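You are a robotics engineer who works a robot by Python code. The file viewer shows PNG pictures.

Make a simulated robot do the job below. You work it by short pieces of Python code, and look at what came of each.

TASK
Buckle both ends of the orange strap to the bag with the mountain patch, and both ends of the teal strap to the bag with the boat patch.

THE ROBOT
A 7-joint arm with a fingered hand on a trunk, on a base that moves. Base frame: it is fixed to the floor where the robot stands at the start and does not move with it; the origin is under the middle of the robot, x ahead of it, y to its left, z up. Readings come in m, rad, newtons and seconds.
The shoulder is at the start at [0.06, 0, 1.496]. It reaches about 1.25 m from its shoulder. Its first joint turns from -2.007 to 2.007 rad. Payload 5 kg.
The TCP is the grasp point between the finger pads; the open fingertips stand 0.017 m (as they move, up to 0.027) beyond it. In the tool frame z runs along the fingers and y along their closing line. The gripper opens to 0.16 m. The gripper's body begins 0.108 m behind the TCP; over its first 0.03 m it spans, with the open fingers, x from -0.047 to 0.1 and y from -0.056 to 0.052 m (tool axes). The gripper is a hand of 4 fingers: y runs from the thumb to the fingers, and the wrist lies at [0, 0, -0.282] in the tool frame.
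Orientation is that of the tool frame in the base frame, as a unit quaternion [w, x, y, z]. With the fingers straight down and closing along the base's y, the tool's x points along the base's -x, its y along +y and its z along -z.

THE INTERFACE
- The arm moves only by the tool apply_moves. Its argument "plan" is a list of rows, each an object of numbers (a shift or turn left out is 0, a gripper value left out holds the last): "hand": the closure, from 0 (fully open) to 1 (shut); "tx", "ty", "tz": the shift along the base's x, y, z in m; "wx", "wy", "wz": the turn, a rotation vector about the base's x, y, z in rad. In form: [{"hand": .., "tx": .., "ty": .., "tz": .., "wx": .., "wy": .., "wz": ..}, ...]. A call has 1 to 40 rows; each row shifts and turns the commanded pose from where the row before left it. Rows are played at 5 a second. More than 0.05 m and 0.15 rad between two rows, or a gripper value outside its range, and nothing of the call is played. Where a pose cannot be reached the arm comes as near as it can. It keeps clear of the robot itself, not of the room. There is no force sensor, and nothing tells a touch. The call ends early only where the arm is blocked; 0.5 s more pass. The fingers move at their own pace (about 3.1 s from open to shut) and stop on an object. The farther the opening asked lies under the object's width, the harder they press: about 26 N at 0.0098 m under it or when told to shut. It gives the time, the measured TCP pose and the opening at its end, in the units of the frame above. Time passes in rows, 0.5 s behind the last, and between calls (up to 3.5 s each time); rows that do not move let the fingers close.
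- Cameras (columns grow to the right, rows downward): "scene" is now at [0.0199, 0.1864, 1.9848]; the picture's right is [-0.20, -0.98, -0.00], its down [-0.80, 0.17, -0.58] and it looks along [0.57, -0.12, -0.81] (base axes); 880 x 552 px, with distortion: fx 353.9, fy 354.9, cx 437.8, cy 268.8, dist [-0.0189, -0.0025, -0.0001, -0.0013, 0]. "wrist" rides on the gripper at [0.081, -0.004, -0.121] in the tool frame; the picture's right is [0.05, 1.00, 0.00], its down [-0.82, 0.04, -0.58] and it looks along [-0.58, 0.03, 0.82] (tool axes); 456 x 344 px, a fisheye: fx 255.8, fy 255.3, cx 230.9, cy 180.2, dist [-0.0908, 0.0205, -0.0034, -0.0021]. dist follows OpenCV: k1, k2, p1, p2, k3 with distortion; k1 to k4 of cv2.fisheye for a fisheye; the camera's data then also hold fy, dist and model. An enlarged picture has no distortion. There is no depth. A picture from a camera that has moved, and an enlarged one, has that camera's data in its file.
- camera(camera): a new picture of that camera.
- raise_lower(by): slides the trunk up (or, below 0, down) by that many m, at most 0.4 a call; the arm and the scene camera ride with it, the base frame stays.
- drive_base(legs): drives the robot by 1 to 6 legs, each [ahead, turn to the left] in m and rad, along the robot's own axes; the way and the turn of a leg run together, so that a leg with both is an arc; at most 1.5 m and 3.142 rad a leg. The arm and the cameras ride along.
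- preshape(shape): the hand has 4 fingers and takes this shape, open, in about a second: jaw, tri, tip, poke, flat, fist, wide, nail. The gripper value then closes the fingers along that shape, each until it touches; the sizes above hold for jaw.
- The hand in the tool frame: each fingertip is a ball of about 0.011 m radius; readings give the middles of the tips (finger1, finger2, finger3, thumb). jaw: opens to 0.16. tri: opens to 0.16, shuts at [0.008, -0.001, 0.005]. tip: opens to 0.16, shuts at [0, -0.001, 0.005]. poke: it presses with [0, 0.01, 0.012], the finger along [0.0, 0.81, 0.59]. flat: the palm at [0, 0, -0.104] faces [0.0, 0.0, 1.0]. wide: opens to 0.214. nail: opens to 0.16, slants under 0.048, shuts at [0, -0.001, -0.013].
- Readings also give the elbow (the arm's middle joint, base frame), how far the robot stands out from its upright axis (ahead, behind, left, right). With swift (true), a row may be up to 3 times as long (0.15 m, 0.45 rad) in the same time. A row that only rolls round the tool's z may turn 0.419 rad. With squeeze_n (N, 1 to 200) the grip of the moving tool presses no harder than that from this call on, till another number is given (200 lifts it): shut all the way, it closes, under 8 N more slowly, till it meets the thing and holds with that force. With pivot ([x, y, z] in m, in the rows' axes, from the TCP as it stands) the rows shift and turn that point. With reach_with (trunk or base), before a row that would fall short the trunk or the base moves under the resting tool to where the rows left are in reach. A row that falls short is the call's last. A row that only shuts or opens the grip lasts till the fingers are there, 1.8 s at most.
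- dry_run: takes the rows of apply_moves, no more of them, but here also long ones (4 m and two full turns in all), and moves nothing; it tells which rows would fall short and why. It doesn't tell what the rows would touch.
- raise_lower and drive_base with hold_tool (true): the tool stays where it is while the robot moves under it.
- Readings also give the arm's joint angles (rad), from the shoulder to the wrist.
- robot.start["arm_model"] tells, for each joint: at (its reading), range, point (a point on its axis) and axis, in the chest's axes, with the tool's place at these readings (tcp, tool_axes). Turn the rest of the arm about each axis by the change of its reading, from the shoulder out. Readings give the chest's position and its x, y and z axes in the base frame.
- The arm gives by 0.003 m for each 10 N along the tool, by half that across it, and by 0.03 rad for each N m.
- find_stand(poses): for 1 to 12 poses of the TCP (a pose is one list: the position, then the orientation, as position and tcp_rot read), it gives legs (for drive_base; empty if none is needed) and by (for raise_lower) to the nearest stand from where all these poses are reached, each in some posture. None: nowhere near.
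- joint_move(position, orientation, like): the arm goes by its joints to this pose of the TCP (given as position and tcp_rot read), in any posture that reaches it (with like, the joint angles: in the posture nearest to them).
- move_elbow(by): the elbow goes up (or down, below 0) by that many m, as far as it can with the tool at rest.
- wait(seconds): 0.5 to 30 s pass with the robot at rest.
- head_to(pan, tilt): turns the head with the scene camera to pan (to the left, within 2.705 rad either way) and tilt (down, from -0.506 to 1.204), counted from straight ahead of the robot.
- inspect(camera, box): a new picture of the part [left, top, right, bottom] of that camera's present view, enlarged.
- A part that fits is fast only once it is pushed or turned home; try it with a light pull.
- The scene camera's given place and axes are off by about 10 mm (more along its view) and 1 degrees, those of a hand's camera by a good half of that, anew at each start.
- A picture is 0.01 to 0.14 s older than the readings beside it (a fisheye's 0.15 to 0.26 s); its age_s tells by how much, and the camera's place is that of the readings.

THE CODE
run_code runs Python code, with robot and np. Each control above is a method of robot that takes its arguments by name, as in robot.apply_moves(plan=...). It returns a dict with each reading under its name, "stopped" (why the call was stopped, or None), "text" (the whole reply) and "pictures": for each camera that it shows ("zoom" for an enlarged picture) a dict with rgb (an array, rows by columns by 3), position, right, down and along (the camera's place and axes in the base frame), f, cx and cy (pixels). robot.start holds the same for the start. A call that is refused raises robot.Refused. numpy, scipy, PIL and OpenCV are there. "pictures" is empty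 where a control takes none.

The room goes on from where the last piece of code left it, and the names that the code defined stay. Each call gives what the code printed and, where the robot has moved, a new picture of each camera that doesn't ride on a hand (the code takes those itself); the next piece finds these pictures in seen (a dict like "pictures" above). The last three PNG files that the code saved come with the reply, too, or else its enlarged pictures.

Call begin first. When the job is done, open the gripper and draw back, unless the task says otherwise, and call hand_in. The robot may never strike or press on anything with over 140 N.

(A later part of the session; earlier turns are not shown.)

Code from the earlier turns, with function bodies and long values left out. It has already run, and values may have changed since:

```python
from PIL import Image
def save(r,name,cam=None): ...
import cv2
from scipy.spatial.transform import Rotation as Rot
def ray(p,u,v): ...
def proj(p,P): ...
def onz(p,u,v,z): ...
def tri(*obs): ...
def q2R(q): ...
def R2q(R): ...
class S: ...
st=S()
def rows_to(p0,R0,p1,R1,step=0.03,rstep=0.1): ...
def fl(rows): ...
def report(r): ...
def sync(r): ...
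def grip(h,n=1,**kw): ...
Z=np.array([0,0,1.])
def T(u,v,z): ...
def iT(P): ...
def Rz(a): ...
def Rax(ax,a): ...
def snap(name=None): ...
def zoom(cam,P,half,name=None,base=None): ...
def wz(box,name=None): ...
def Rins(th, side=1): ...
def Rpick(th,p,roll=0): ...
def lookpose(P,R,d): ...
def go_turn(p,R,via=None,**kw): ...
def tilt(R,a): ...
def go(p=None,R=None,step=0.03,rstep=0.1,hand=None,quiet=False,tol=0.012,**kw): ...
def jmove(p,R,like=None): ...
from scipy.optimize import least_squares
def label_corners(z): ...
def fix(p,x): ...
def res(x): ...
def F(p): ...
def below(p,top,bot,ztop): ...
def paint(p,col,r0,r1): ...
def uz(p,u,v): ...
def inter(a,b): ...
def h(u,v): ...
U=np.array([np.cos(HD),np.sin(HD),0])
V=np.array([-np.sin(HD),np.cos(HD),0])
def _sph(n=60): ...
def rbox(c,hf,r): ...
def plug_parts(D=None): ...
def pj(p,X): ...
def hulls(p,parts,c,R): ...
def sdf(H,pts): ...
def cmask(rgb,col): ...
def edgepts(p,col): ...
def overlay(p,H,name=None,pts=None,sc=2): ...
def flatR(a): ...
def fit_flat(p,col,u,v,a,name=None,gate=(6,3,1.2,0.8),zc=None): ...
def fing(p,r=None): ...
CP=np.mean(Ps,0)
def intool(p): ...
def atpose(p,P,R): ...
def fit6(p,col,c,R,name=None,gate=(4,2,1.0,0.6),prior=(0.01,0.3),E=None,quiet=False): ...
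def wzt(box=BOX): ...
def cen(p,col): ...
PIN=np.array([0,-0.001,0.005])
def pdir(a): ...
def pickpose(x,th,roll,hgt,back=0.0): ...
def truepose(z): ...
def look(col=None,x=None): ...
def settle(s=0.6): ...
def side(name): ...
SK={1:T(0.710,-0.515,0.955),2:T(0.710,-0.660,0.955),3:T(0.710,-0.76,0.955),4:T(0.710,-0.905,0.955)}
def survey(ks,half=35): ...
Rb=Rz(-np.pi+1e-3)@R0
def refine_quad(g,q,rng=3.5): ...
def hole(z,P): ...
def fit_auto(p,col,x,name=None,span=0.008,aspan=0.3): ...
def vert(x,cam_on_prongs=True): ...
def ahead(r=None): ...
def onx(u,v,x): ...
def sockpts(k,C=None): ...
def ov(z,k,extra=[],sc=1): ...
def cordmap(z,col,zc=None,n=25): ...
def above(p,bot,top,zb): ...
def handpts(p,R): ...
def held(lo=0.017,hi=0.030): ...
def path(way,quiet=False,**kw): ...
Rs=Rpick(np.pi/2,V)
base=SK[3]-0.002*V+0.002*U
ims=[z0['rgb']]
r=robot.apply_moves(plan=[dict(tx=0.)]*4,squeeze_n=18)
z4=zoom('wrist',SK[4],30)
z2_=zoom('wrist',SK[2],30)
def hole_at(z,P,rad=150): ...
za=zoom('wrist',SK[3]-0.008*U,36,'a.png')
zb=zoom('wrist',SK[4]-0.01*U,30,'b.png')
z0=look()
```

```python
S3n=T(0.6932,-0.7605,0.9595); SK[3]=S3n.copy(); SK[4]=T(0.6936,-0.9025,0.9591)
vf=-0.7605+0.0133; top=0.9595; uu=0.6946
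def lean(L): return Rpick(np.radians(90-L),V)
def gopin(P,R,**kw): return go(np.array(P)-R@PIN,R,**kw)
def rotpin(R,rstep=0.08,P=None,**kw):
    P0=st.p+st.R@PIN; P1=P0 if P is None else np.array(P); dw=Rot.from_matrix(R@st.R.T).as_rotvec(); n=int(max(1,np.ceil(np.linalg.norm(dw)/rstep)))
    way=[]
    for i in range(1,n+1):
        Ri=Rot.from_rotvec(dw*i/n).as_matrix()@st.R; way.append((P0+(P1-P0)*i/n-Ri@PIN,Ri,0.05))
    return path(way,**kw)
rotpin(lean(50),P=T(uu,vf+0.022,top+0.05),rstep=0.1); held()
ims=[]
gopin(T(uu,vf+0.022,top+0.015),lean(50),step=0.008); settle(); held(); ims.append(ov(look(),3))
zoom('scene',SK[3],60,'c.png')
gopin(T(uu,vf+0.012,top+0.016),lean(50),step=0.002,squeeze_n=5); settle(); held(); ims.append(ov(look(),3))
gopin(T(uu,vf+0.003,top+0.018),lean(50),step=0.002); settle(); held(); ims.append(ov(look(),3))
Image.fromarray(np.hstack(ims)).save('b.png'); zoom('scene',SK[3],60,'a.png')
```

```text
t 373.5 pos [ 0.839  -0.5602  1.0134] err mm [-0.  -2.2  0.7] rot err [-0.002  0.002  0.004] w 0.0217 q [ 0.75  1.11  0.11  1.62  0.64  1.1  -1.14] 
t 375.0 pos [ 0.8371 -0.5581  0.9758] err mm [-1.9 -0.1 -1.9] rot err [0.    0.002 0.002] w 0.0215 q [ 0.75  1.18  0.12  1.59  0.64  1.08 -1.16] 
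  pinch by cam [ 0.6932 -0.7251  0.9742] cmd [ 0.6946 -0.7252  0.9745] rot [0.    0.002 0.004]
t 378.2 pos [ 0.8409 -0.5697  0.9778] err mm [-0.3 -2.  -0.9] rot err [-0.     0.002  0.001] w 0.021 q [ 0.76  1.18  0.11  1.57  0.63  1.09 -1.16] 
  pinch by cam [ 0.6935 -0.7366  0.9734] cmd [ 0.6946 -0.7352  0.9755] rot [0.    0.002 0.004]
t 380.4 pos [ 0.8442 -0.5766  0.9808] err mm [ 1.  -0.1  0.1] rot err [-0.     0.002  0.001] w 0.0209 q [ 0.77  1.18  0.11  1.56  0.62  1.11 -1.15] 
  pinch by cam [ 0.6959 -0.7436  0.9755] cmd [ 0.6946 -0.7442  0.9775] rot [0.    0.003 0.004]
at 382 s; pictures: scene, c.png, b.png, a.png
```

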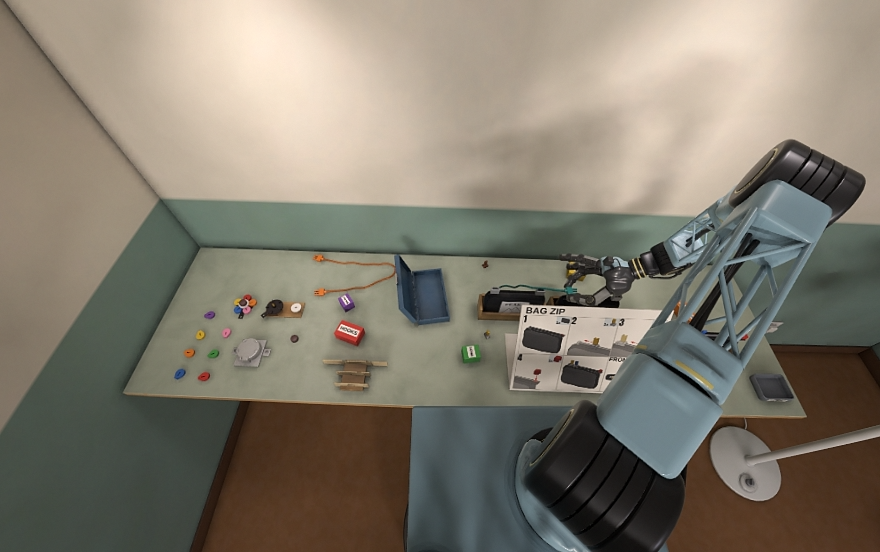

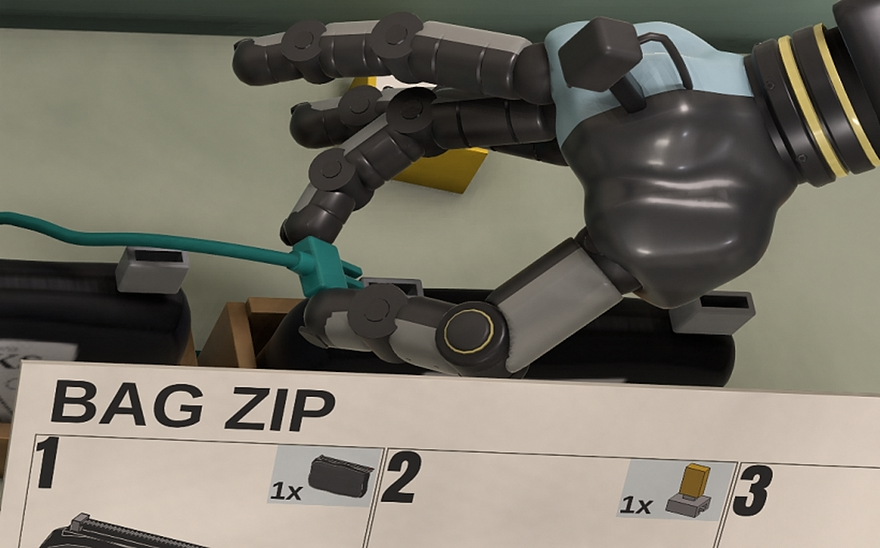

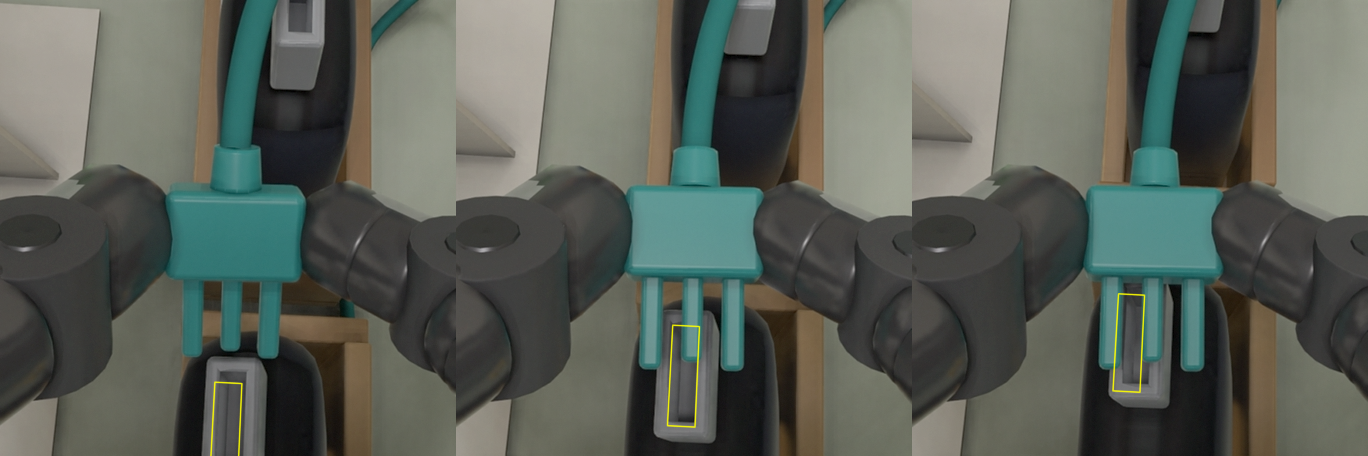

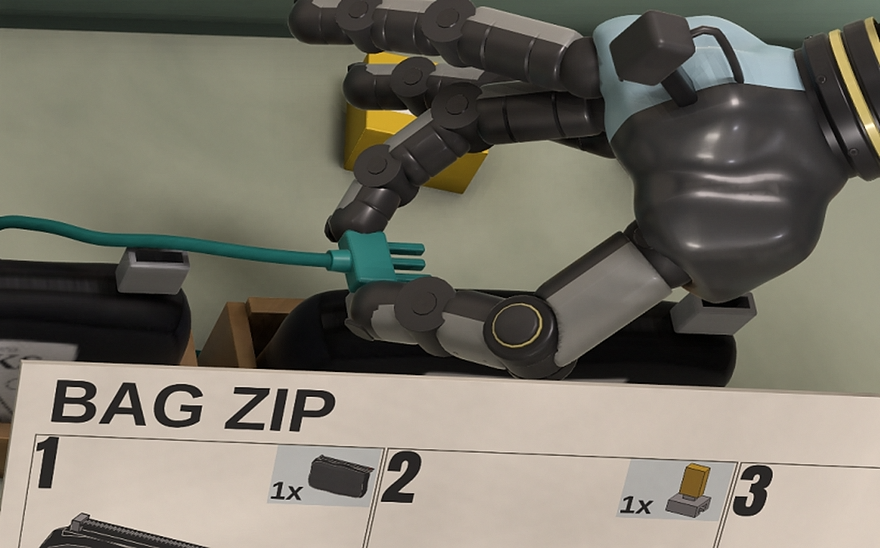

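```python
def pair(tag=''):
    z=wzt(); s=zoom('scene',st.p,50); return z,s
def strip(prs,name):
    top_=np.hstack([p[0]['rgb'] for p in prs]); bot=np.hstack([p[1]['rgb'][46:502,212:668] for p in prs]); Image.fromarray(np.vstack([top_,bot])).save(name)
P0=T(uu+0.01,vf+0.003,top+0.045)
gopin(P0,lean(50),step=0.01); held()
rotpin(lean(-25),rstep=0.1); settle(1.0); held(); prs=[pair()]
r=robot.apply_moves(plan=[dict(tx=0.)]*8,squeeze_n=200); st.last=r; print(r['gripper_width'],r['fingertips'])
rotpin(lean(35),rstep=0.1); held(); prs.append(pair())
settle(3); prs.append(pair())
settle(6); prs.append(pair())
strip(prs,'a.png')
```

```text
t 386.9 pos [ 0.8525 -0.5752  1.0071] err mm [-0.5 -0.9 -0.6] rot err [-0.     0.002  0.001] w 0.0219 q [ 0.76  1.14  0.11  1.56  0.62  1.13 -1.12] 
t 390.1 pos [ 0.8523 -0.5699  1.0072] err mm [ 0.6 -1.4 -1.8] rot err [ 0.001 -0.006 -0.002] w 0.0194 q [-0.34  1.02 -0.64  2.01  0.46  0.22 -0.44] 
0.0202 [[0.0299, 0.0953, 0.0046], [0.0002, 0.0173, 0.0061], [-0.0303, 0.0969, 0.0045], [-0.0007, -0.0218, 0.0037]]
t 395.6 pos [ 0.8528 -0.5751  1.0092] err mm [ 0.  -1.7  0.6] rot err [-0.    -0.004 -0.   ] w 0.0194 q [ 0.66  1.01  0.06  1.71  0.59  0.88 -1.08]
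at 405 s; pictures: scene, a.png
```

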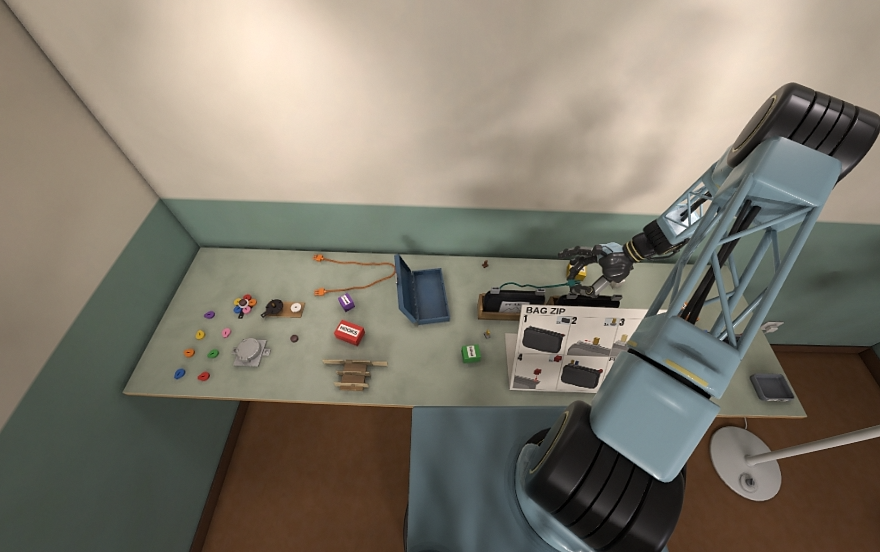

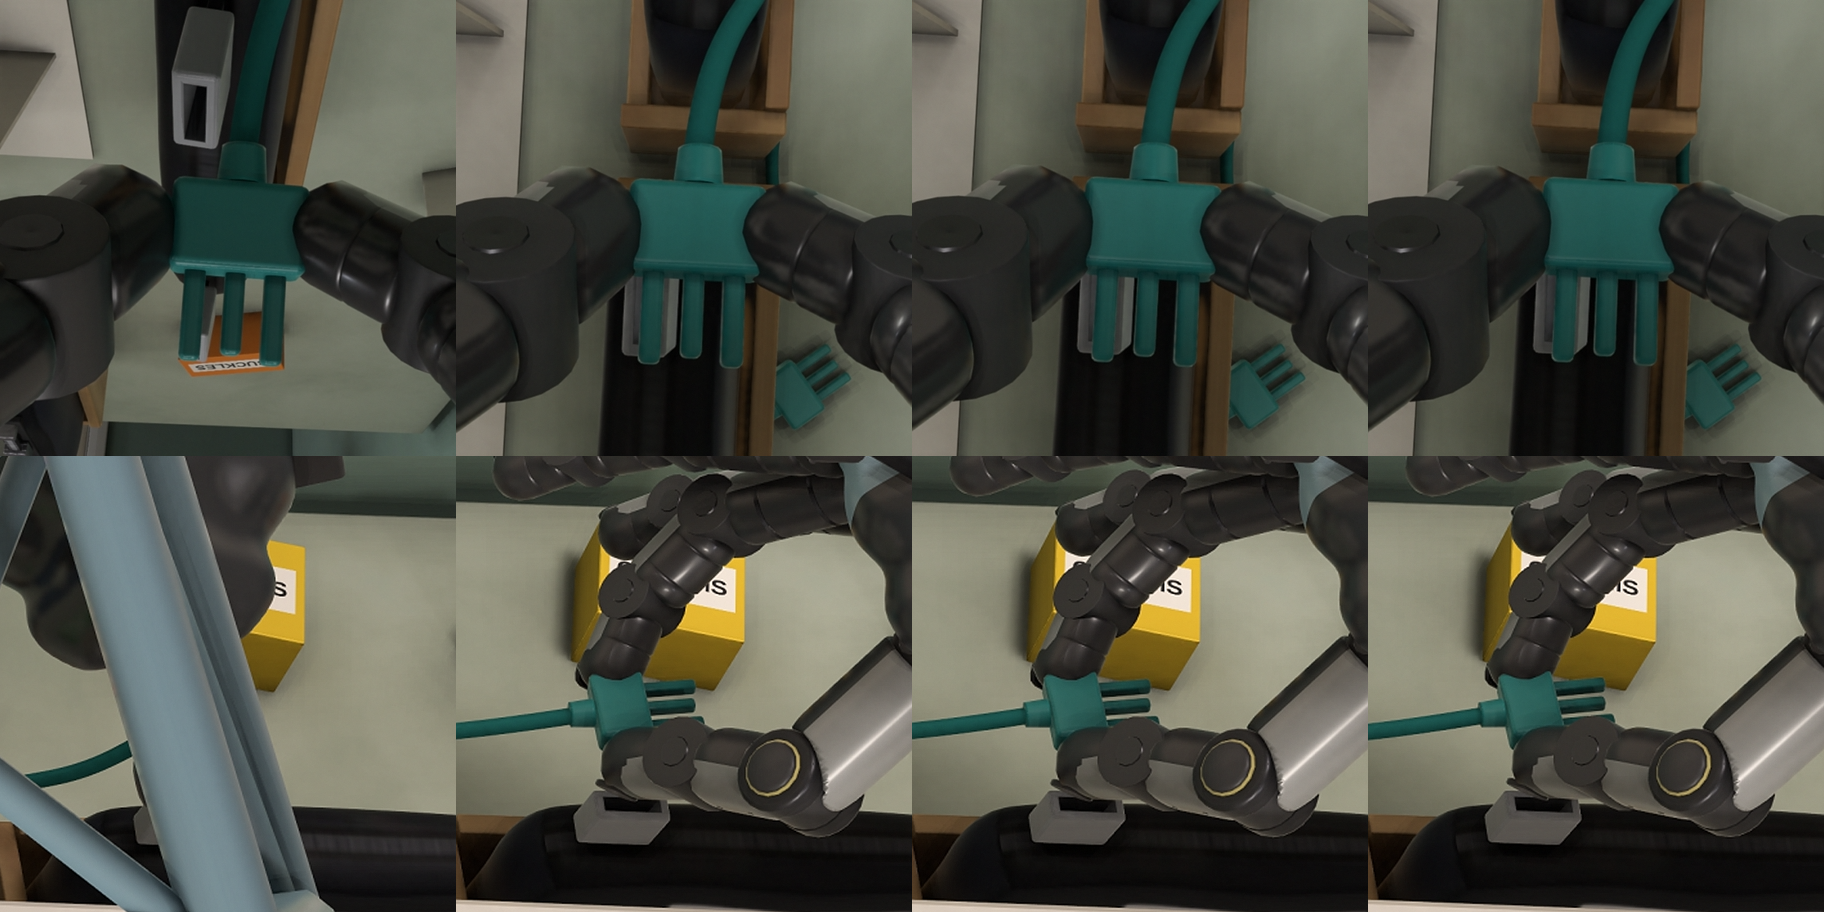

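```python
uu=0.6952; vs=-0.7605-0.003
rotpin(lean(40),P=T(uu,vs,top+0.028)); held(); prs=[]
gopin(T(uu,vs,top+0.015),lean(40),step=0.004); held(); prs.append(pair())
gopin(T(uu,vs,top+0.009),lean(40),step=0.0015,squeeze_n=4); settle(); held(); prs.append(pair()); look()
gopin(T(uu,vs,top+0.005),lean(40),step=0.001); settle(); held(); prs.append(pair()); look(); print(st.last['fingertips'])
strip(prs,'a.png')
```

```text
t 405.8 pos [ 0.8477 -0.5972  0.9896] err mm [-0.2 -2.6 -1.7] rot err [-0.001  0.001 -0.   ] w 0.0188 q [ 0.73  1.09  0.07  1.64  0.59  0.97 -1.12] 
t 407.1 pos [ 0.847  -0.5953  0.9772] err mm [-0.9 -0.7 -1.1] rot err [-0.001  0.001 -0.   ] w 0.0188 q [ 0.73  1.11  0.08  1.62  0.59  0.96 -1.12] 
t 409.0 pos [ 0.8472 -0.5973  0.9716] err mm [-0.7 -2.7 -0.7] rot err [-0.004  0.     0.   ] w 0.0195 q [ 0.73  1.12  0.08  1.62  0.59  0.95 -1.13] 
  pinch by cam [ 0.6953 -0.7644  0.9677] cmd [ 0.6952 -0.7635  0.9685] rot [-0.003 -0.    -0.001]
t 410.9 pos [ 0.848  -0.5968  0.9678] err mm [ 0.1 -2.2 -0.5] rot err [-0.002 -0.001 -0.   ] w 0.0198 q [ 0.73  1.13  0.08  1.61  0.59  0.95 -1.13] 
  pinch by cam [ 0.6949 -0.7654  0.9644] cmd [ 0.6952 -0.7635  0.9645] rot [-0.002 -0.001 -0.001]
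[[0.0295, 0.1066, -0.0006], [-0.0006, 0.0195, 0.0058], [-0.0303, 0.1069, -0.0005], [0.0006, -0.0236, 0.0039]]
at 411 s; pictures: scene, a.png
```

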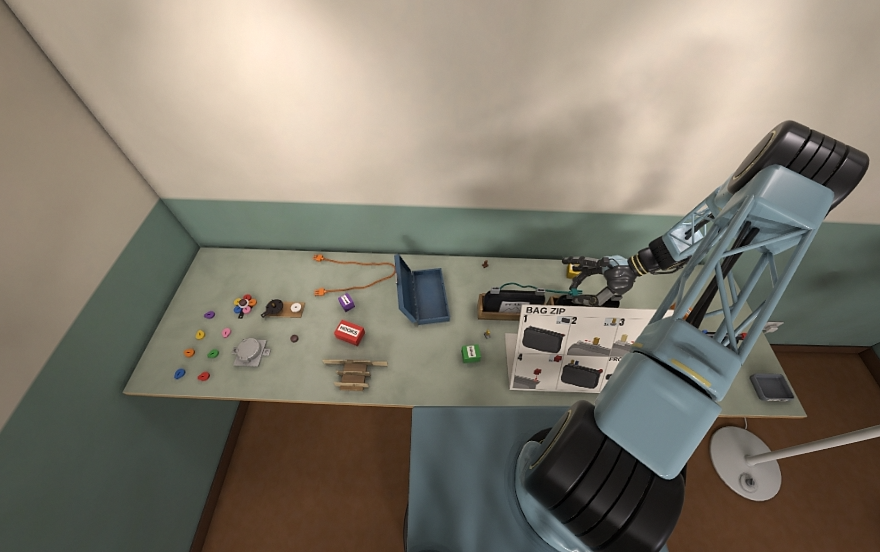

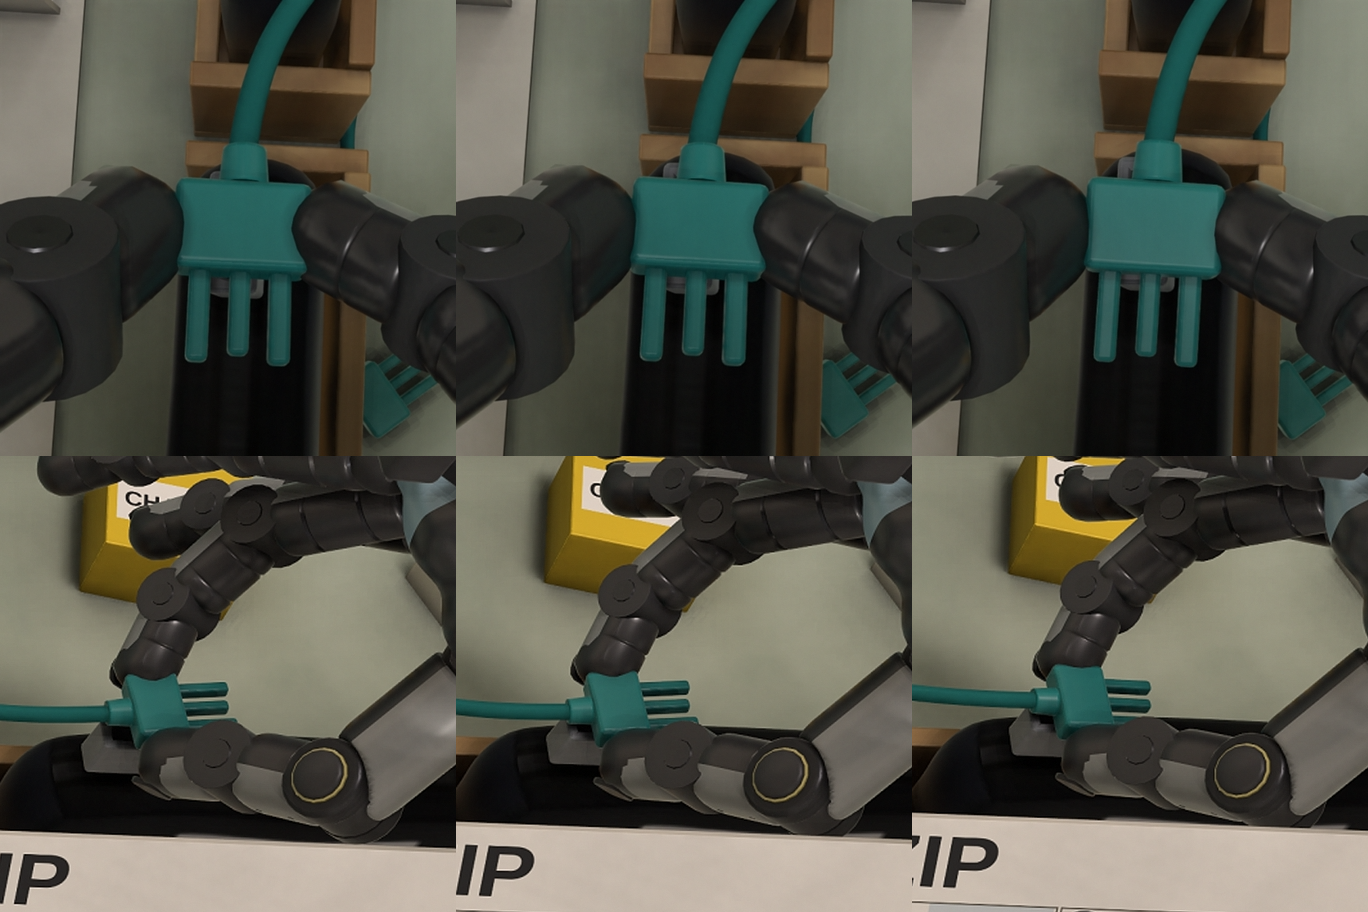

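```python
def Rphi(phi):   # plug axes in the tool frame; phi = angle of the prongs from tool +z toward tool +x (deg)
    a=np.radians(phi); X=np.array([np.sin(a),0,np.cos(a)]); Y=np.array([0,1.,0]); return np.stack([X,Y,np.cross(X,Y)],1)
def softedges(p,col):
    a=cv2.GaussianBlur(p['rgb'].astype(np.float32),(0,0),0.7); r,g,b=a[...,0],a[...,1],a[...,2]
    s=(r-(g+b)/2*1.15) if col=='o' else ((g+b)/2-r*1.1)
    m=cmask(p['rgb'],col); loc=cv2.dilate(np.where(m,s,0).astype(np.float32),np.ones((5,5),np.uint8)); loc=cv2.GaussianBlur(loc,(0,0),1.0)
    m=(s>0.5*loc)&(cv2.dilate(m.astype(np.uint8),np.ones((3,3),np.uint8))>0)&(s>5)
    m=cv2.morphologyEx(m.astype(np.uint8),cv2.MORPH_OPEN,np.ones((3,3),np.uint8))
    m2=cv2.resize(cv2.GaussianBlur(m.astype(np.float32),(0,0),0.7),None,fx=2,fy=2)>0.5
    cs,_=cv2.findContours(m2.astype(np.uint8),cv2.RETR_LIST,cv2.CHAIN_APPROX_NONE)
    P=np.concatenate([c[:,0] for c in cs if len(c)>60]).astype(float); P=(P-0.5)/2
    H,W=m.shape; k=(P[:,0]>2)&(P[:,0]<W-3)&(P[:,1]>2)&(P[:,1]<H-3)
    return P[k][::3]
def inhand(z,col,phis,c0=None,name=None,tips=None,keep=None,verbose=True):
    p=intool(z); E=softedges(p,col)
    # drop edge points on the fingertips
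    for cen_,rad in ((np.array([0,-0.0225,0.004]),0.0145),(np.array([0,0.020,0.0055]),0.013)):
        q=pj(p,cen_[None])[0]; rr=rad*p['f']/np.linalg.norm(cen_-CP); E=E[np.linalg.norm(E-q,axis=1)>rr+2]
    if keep is not None: E=E[keep(E)]
    parts=plug_parts(); c0=np.array([0,-0.001,0.006]) if c0 is None else c0; best=None
    pxmm=p['f']/np.linalg.norm(c0-CP)/1000
    for ph in phis:
        c,R=fit6(p,col,c0,Rphi(ph),gate=(3,1.5,0.7),E=E,quiet=True,prior=(0.004,0.3))
        d=sdf(hulls(p,parts,c,R),E)/pxmm; sc=np.exp(-(d/0.25)**2).sum()
        if best is None or sc>best[0]: best=(sc,c,R,len(E))
    sc,c,R,n=best; X=R[:,0]; phi=np.degrees(np.arctan2(X[0],X[2]))
    if verbose: print('score %.0f/%d'%(sc,n),'centre mm',np.round(c*1000,1),'phi %.1f'%phi,'pinch in plug mm',np.round((PIN-c)@R*1000,1),'Y axis',np.round(R[:,1],3))
    return c,R,overlay(p,hulls(p,parts,c,R),sc=1)
out=[inhand(p_[0],'t',[-110,-125,-140])[2] for p_ in prs]
Image.fromarray(np.hstack(out)).save('a.png')
```

```text
score 383/918 centre mm [-0.8 -0.  10.9] phi -135.4 pinch in plug mm [ 3.6 -0.9  4.8] Y axis [ 0.024  1.    -0.014]
score 385/918 centre mm [-0.7  0.1 10.8] phi -136.1 pinch in plug mm [ 3.7 -1.   4.5] Y axis [ 0.014  1.    -0.022]
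score 404/929 centre mm [ 0.6 -0.2  9.1] phi -126.0 pinch in plug mm [ 2.9 -0.7  3. ] Y axis [ 0.012  0.999 -0.041]
at 411 s; pictures: a.png
```

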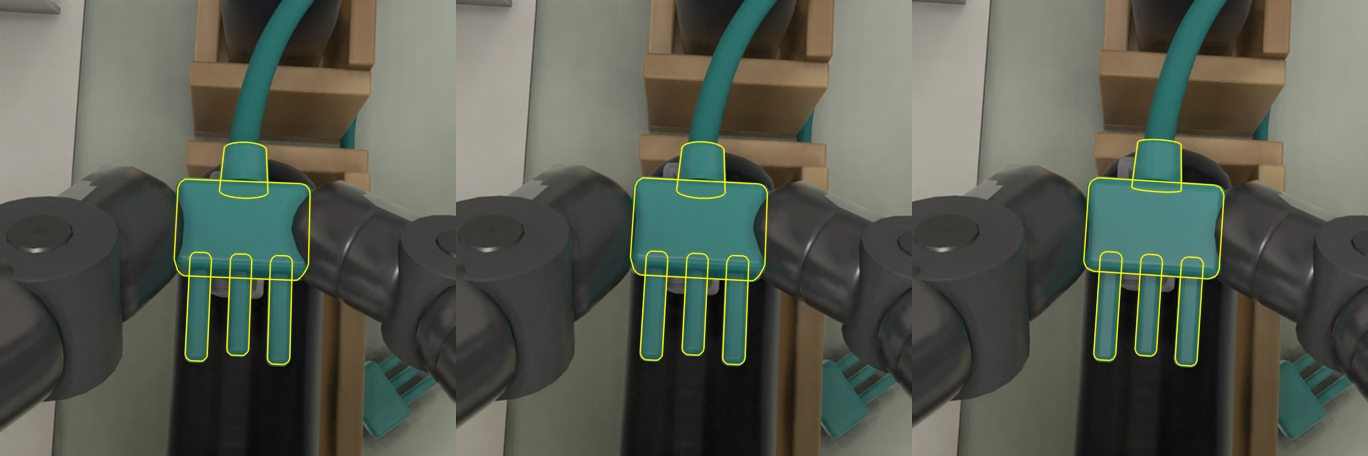

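```python
prs=[pair()]
r=robot.apply_moves(plan=[dict(hand=0.81)]); st.last=r; print(r['time'],r['gripper_width']); prs.append(pair())
settle(1.0); print(st.last['gripper_width']); prs.append(pair())
settle(2.0); prs.append(pair())
strip(prs,'a.png')
```

```text
413.0 0.0302
0.0302
at 416 s; pictures: scene, a.png
```

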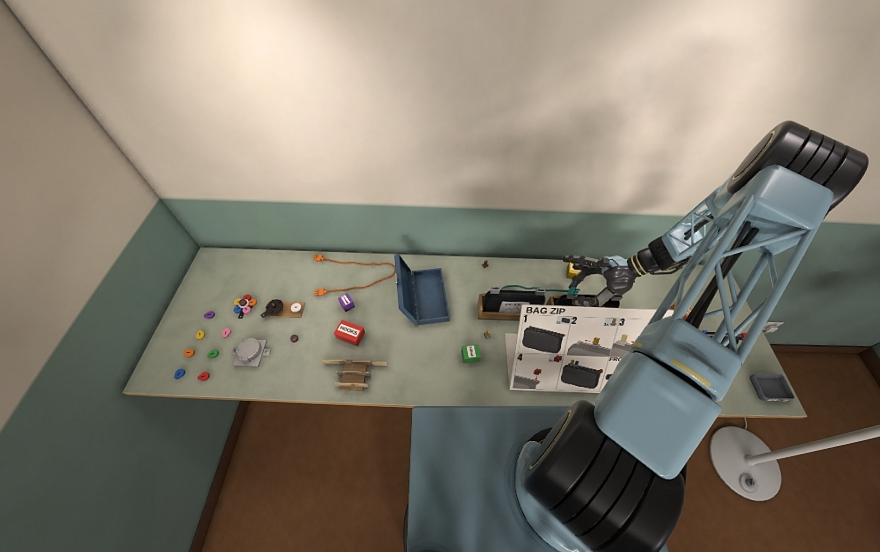

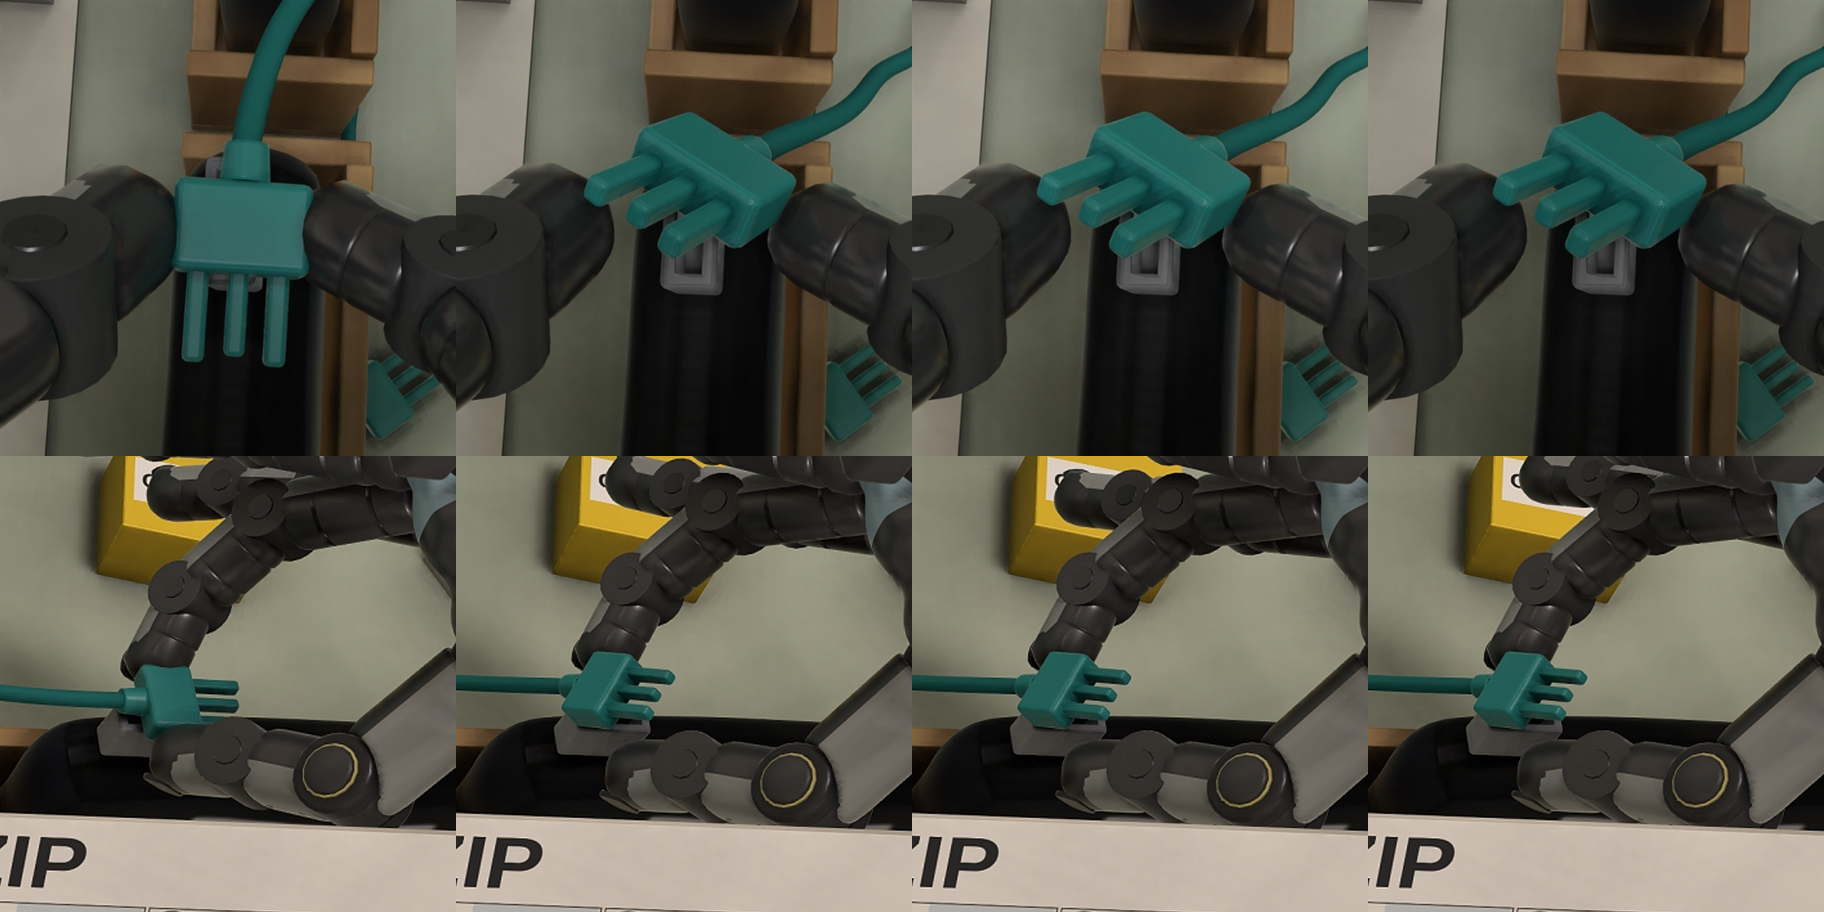

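```python
z,s=pair(); p=F(z)
def Rfrom(X,Y):
    X=np.array(X,float);X/=np.linalg.norm(X);Y=np.array(Y,float);Y-=X*(X@Y);Y/=np.linalg.norm(Y);return np.stack([X,Y,np.cross(X,Y)],1)
obj=np.array([[26,-8,0],[24.6,0,0],[26,8,0],[-17,0,0],[8,12,5],[8,-12,5],[-8,-12,5],[-8,12,5]])/1000
img=np.array([[136,192],[180,216],[211,246],[314,148],[303,215],[197,132],[230,115],[337,182]],float)
K=np.array([[p['f'],0,p['cx']],[0,p['f'],p['cy']],[0,0,1]]); C=np.stack([p['right'],p['down'],p['along']],1)
best=None
for sg in (1,-1):
    o=obj*[1,1,sg]; ok,rv,tv=cv2.solvePnP(o,img,K,None,flags=cv2.SOLVEPNP_SQPNP); e=np.abs(cv2.projectPoints(o,rv,tv,K,None)[0][:,0]-img).mean()
    if best is None or e<best[0]: best=(e,p['position']+C@tv[:,0],C@cv2.Rodrigues(rv)[0])
print(best[0]); c,R=fit6(p,'t',best[1],best[2],'a.png',gate=(3,1.5,0.8),E=softedges(p,'t'))
print('centre',iT(c),'p',iT(R[:,0]),'w',iT(R[:,1]),'n',iT(R[:,2]))
P,Rt=truepose(z); print('tips',[iT(P+Rt@np.array(t)) for t in st.last['fingertips']])
wa=snap('b.png')
```

```text
4.45317529487151
fit n 412 rms 0.21 mean -0.04
centre [ 0.6961 -0.7514  0.9686] p [-0.5425 -0.4151  0.7303] w [ 0.7979 -0.5267  0.2932] n [0.263  0.7418 0.617 ]
tips [array([ 0.8088, -0.7477,  0.9907]), array([ 0.7204, -0.7626,  0.9617]), array([ 0.8087, -0.7926,  0.9513]), array([ 0.6667, -0.7642,  0.9624])]
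at 416 s; pictures: a.png, b.png
```

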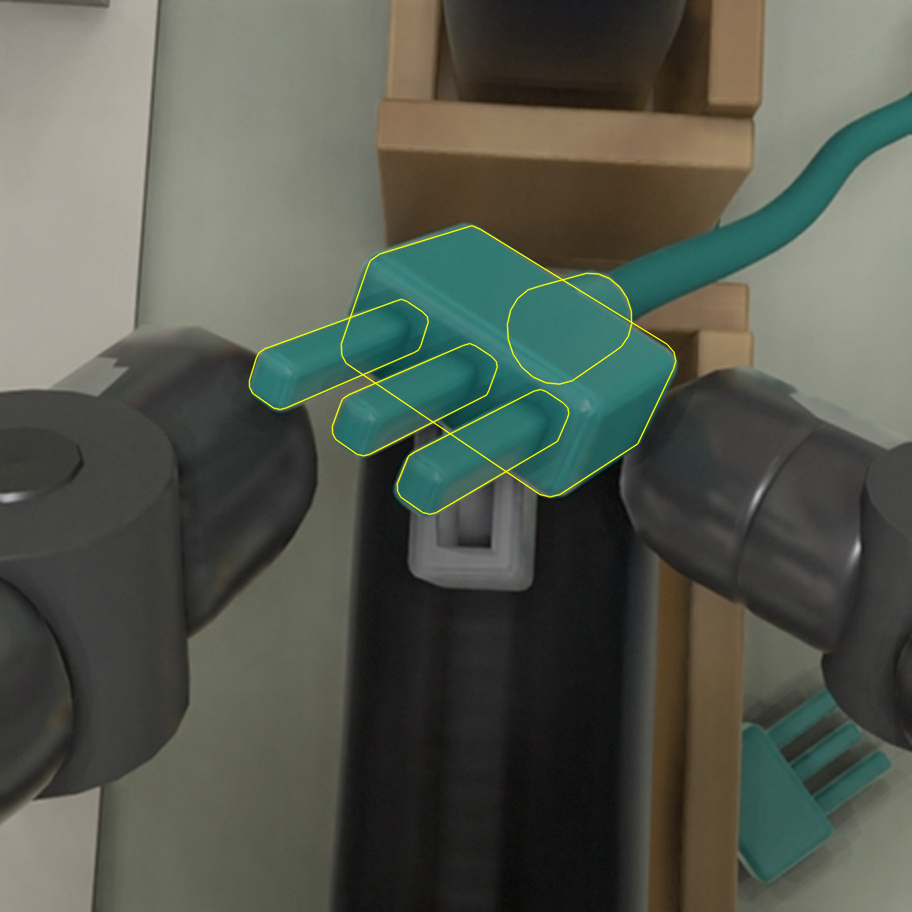

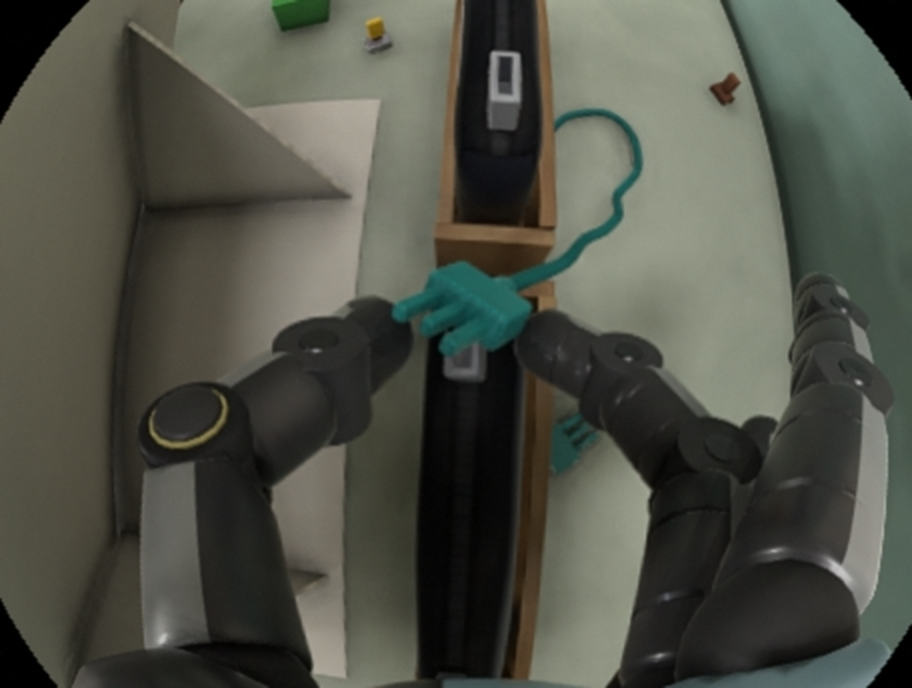

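```python
prs=[]
go(st.p+0.004*U-0.006*V+0.001*Z,step=0.001); settle(); prs.append(pair())
go(st.p+0.002*U-0.02*V+0.01*Z,step=0.003); settle(); prs.append(pair())
go(st.p+0.07*Z-0.02*V,step=0.015)
go(T(0.80,-0.70,1.07),Rb,rstep=0.12); settle()
wa=snap('b.png'); strip(prs,'a.png')
```

```text
t 418.2 pos [ 0.8527 -0.6015  0.969 ] err mm [-0.5 -1.9 -0.3] rot err [-0.002 -0.001 -0.   ] w 0.0303 q [ 0.73  1.13  0.07  1.59  0.58  0.96 -1.12] 
t 420.7 pos [ 0.8595 -0.6211  0.9785] err mm [-0.  -2.5 -0.8] rot err [-0.004  0.     0.   ] w 0.0302 q [ 0.74  1.13  0.06  1.56  0.56  1.   -1.11] 
t 422.8 pos [ 0.8634 -0.6413  1.0489] err mm [-0.5 -3.1 -0.4] rot err [-0.001 -0.001 -0.004] w 0.0302 q [ 0.75  1.02  0.04  1.58  0.55  1.09 -1.08] 
t 426.3 pos [ 0.9339 -0.5076  1.0703] err mm [-0.6 -0.9  0.3] rot err [ 0.    -0.004 -0.011] w 0.0302 q [-0.14  0.92 -0.57  1.76  0.74  0.69  0.76]
at 427 s; pictures: scene, b.png, a.png
```

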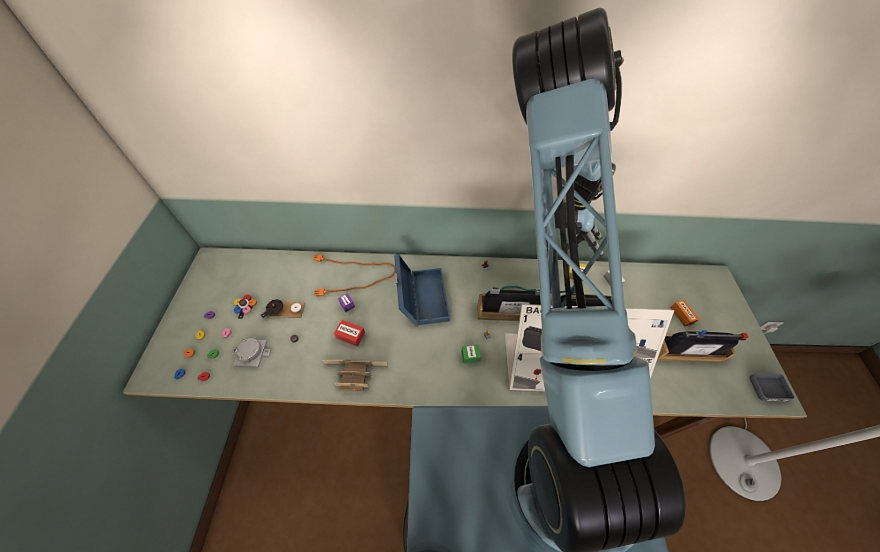

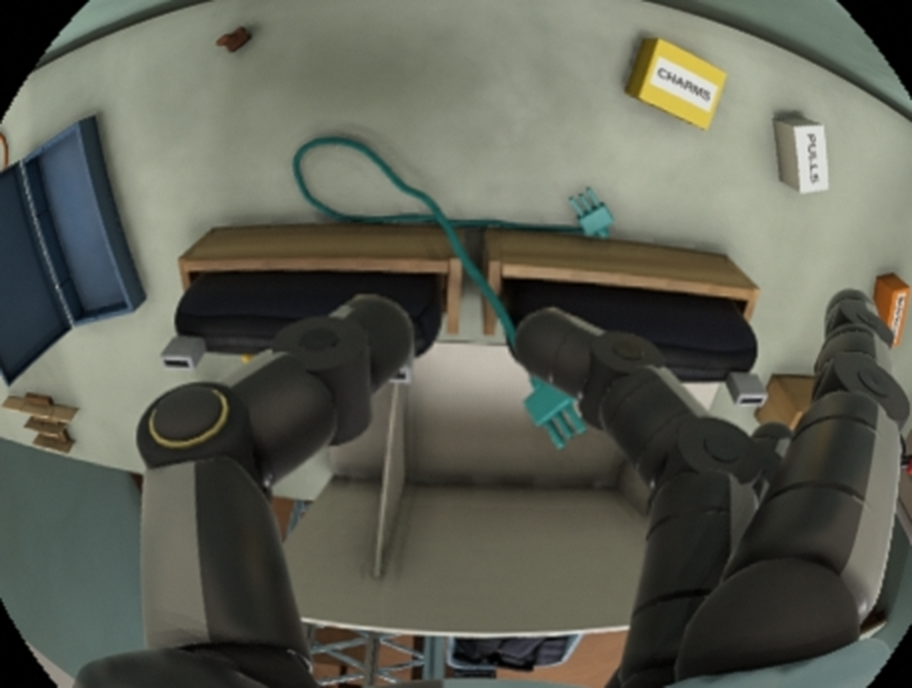

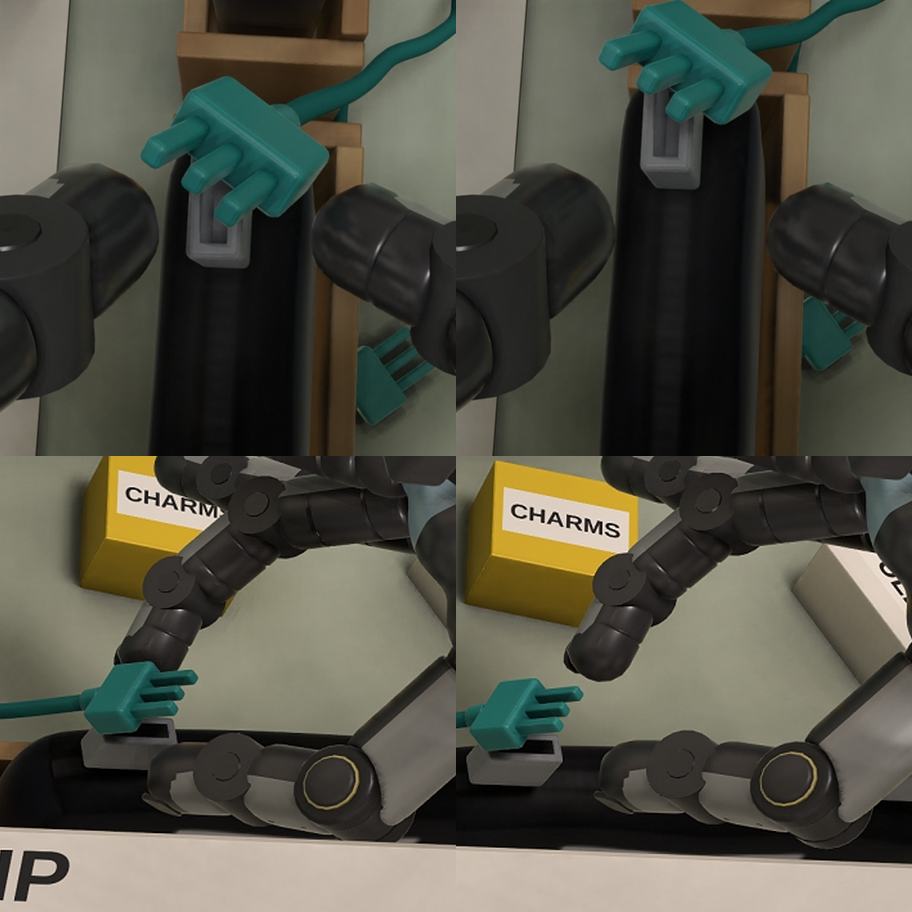

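```python
cA,RA=c,R
grip(0.5,1); settle()
z=zoom('wrist',cA,40); cA,RA=fit6(F(z),'t',cA,RA,'a.png',gate=(4,2,1,0.6),E=softedges(F(z),'t'))
print('centre',iT(cA),'p',iT(RA[:,0]),'w',iT(RA[:,1]),'n',iT(RA[:,2]))
def Rgrasp(p,n,th):
    th=np.radians(th); z=np.cos(th)*p-np.sin(th)*n; x=np.sin(th)*p+np.cos(th)*n
    return np.stack([x,np.cross(z,x),z],1)
nA=RA[:,2]*np.sign(RA[2,2]); Rg=Rgrasp(RA[:,0],nA,90)
pg=cA-Rg@PIN; handpts(pg,Rg)
rows=rows_to(st.p,st.R,pg-0.07*Rg[:,2]+0.03*Z,Rg,0.04,0.14)+rows_to(pg-0.07*Rg[:,2]+0.03*Z,Rg,pg,Rg)
print(robot.dry_run(plan=fl(rows))['text'])
```

```text
grip 0.5 w 0.0785 tips [[0.0296, 0.1241, -0.0151], [-0.0001, 0.0498, 0.0067], [-0.0302, 0.1188, -0.0094], [-0.0005, -0.0521, 0.0034]] None
fit n 192 rms 0.31 mean -0.05
centre [ 0.6936 -0.7534  0.9607] p [-0.6453 -0.4444  0.6213] w [ 0.4349 -0.8824 -0.1795] n [0.628  0.1544 0.7627]
  thumbK [ 0.7553 -0.7985  0.9925]
  thumbD [ 0.725  -0.7842  0.9713]
  thumbT [ 0.7064 -0.7779  0.9564]
  fingT [ 0.6808 -0.7288  0.965 ]
  idle1 [ 0.632  -0.6524  1.0172]
  idle3 [ 0.6707 -0.6258  0.9799]
  idle3g [ 0.6712 -0.6553  0.9593]
  cam [ 0.7167 -0.7724  1.116 ]
  palmT [ 0.796  -0.7826  1.0462]
  wrist [ 0.8734 -0.7082  1.1798]
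would fall short: row 18, 19, 20, 21, 22, 23 (row 18: joint 7 at its end (1 is at the shoulder); short by 0.002 m and 0.07 rad; another posture of the arm reaches the last pose; with reach_with the robot looks for a place from which the rows are in reach)
fingertips at the last pose, as now bent (base frame): [[0.761, -0.499, 1.016], [0.81, -0.545, 0.967], [0.793, -0.47, 0.974], [0.875, -0.622, 0.951]]
at 429 s; pictures: scene, a.png
```

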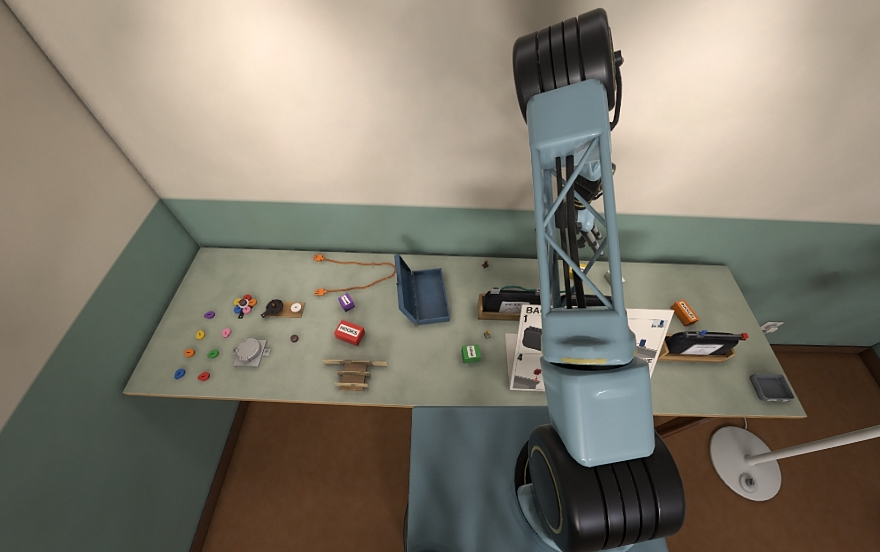

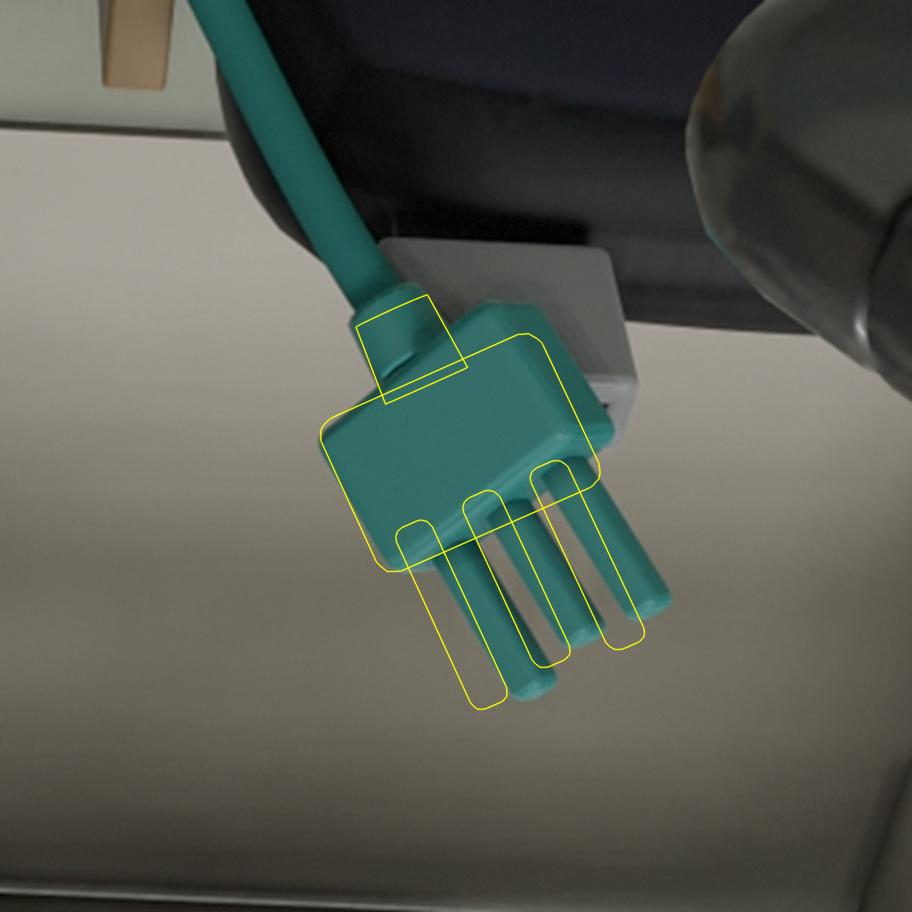

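```python
def fitmulti(views,c,R,gate=(3,1.5,0.8),shift=True,prior=(0.01,0.4)):
    # views: list of (camera dict, edge points); every view after the first may slide a little in its picture plane
    parts=plug_parts(); nv=len(views); x=np.zeros(6+2*(nv-1))
    def pose(x,i=0):
        cc=c+x[:3]
        if i>0: cc=cc+views[i][0]['right']*x[4+2*i]+views[i][0]['down']*x[5+2*i]
        return cc,R@Rot.from_rotvec(x[3:6]).as_matrix()
    pm=[v[0]['f']/np.linalg.norm(c-v[0]['position'])/1000 for v in views]
    fi=lambda x,i,P: sdf(hulls(views[i][0],parts,*pose(x,i)),P)/pm[i]
    D=np.diag([1e-4]*3+[5e-3]*3+[1e-4]*(2*nv-2))
    for g in gate:
        Ps=[v[1][np.abs(fi(x,i,v[1]))<g] for i,v in enumerate(views)]
        G=lambda x: np.concatenate([fi(x,i,P) for i,P in enumerate(Ps)]+[x[:3]/prior[0],x[3:6]/prior[1],x[6:]/(0.001 if shift else 1e-5)])
        x=least_squares(G,x,x_scale=np.diag(D)*10,loss='soft_l1',f_scale=g/4,jac=lambda x:np.stack([(G(x+d)-G(x-d))/(2*d.sum()) for d in D],1),max_nfev=15).x
    sc=sum(np.exp(-(fi(x,i,v[1])/0.3)**2).sum() for i,v in enumerate(views))
    return sc,pose(x),[overlay(v[0],hulls(v[0],parts,*pose(x,i)),sc=1) for i,v in enumerate(views)],x[6:]
zp=prs[1][0]; views=[(F(z),softedges(F(z),'t')[::2]),(F(zp),softedges(F(zp),'t')[::2])]
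res_=[]
for du,dv in [(0,0),(0,-0.003),(-0.003,-0.003),(0.003,-0.003)]:
    res_.append(fitmulti(views,c+du*U+dv*V,R)); print(res_[-1][0],iT(res_[-1][1][0]),res_[-1][3])
b=max(res_,key=lambda t:t[0]); cA,RA=b[1]; Image.fromarray(np.hstack(b[2])).resize((1368,684)).save('a.png')
print('centre',iT(cA),'p',iT(RA[:,0]),'w',iT(RA[:,1]),'n',iT(RA[:,2]))
```

```text
76.92243112243324 [ 0.6981 -0.7514  0.9685] [-0.0001 -0.0003]
268.6741067780936 [ 0.7005 -0.7522  0.9666] [-0.     -0.0004]
104.19834985738193 [ 0.7003 -0.752   0.9685] [-0.0007 -0.    ]
269.4026638535714 [ 0.7005 -0.7522  0.9666] [-0.0001 -0.0004]
centre [ 0.7005 -0.7522  0.9666] p [-0.388  -0.4558  0.8011] w [ 0.8174 -0.5717  0.0706] n [0.4258 0.6822 0.5944]
at 429 s; pictures: a.png
```

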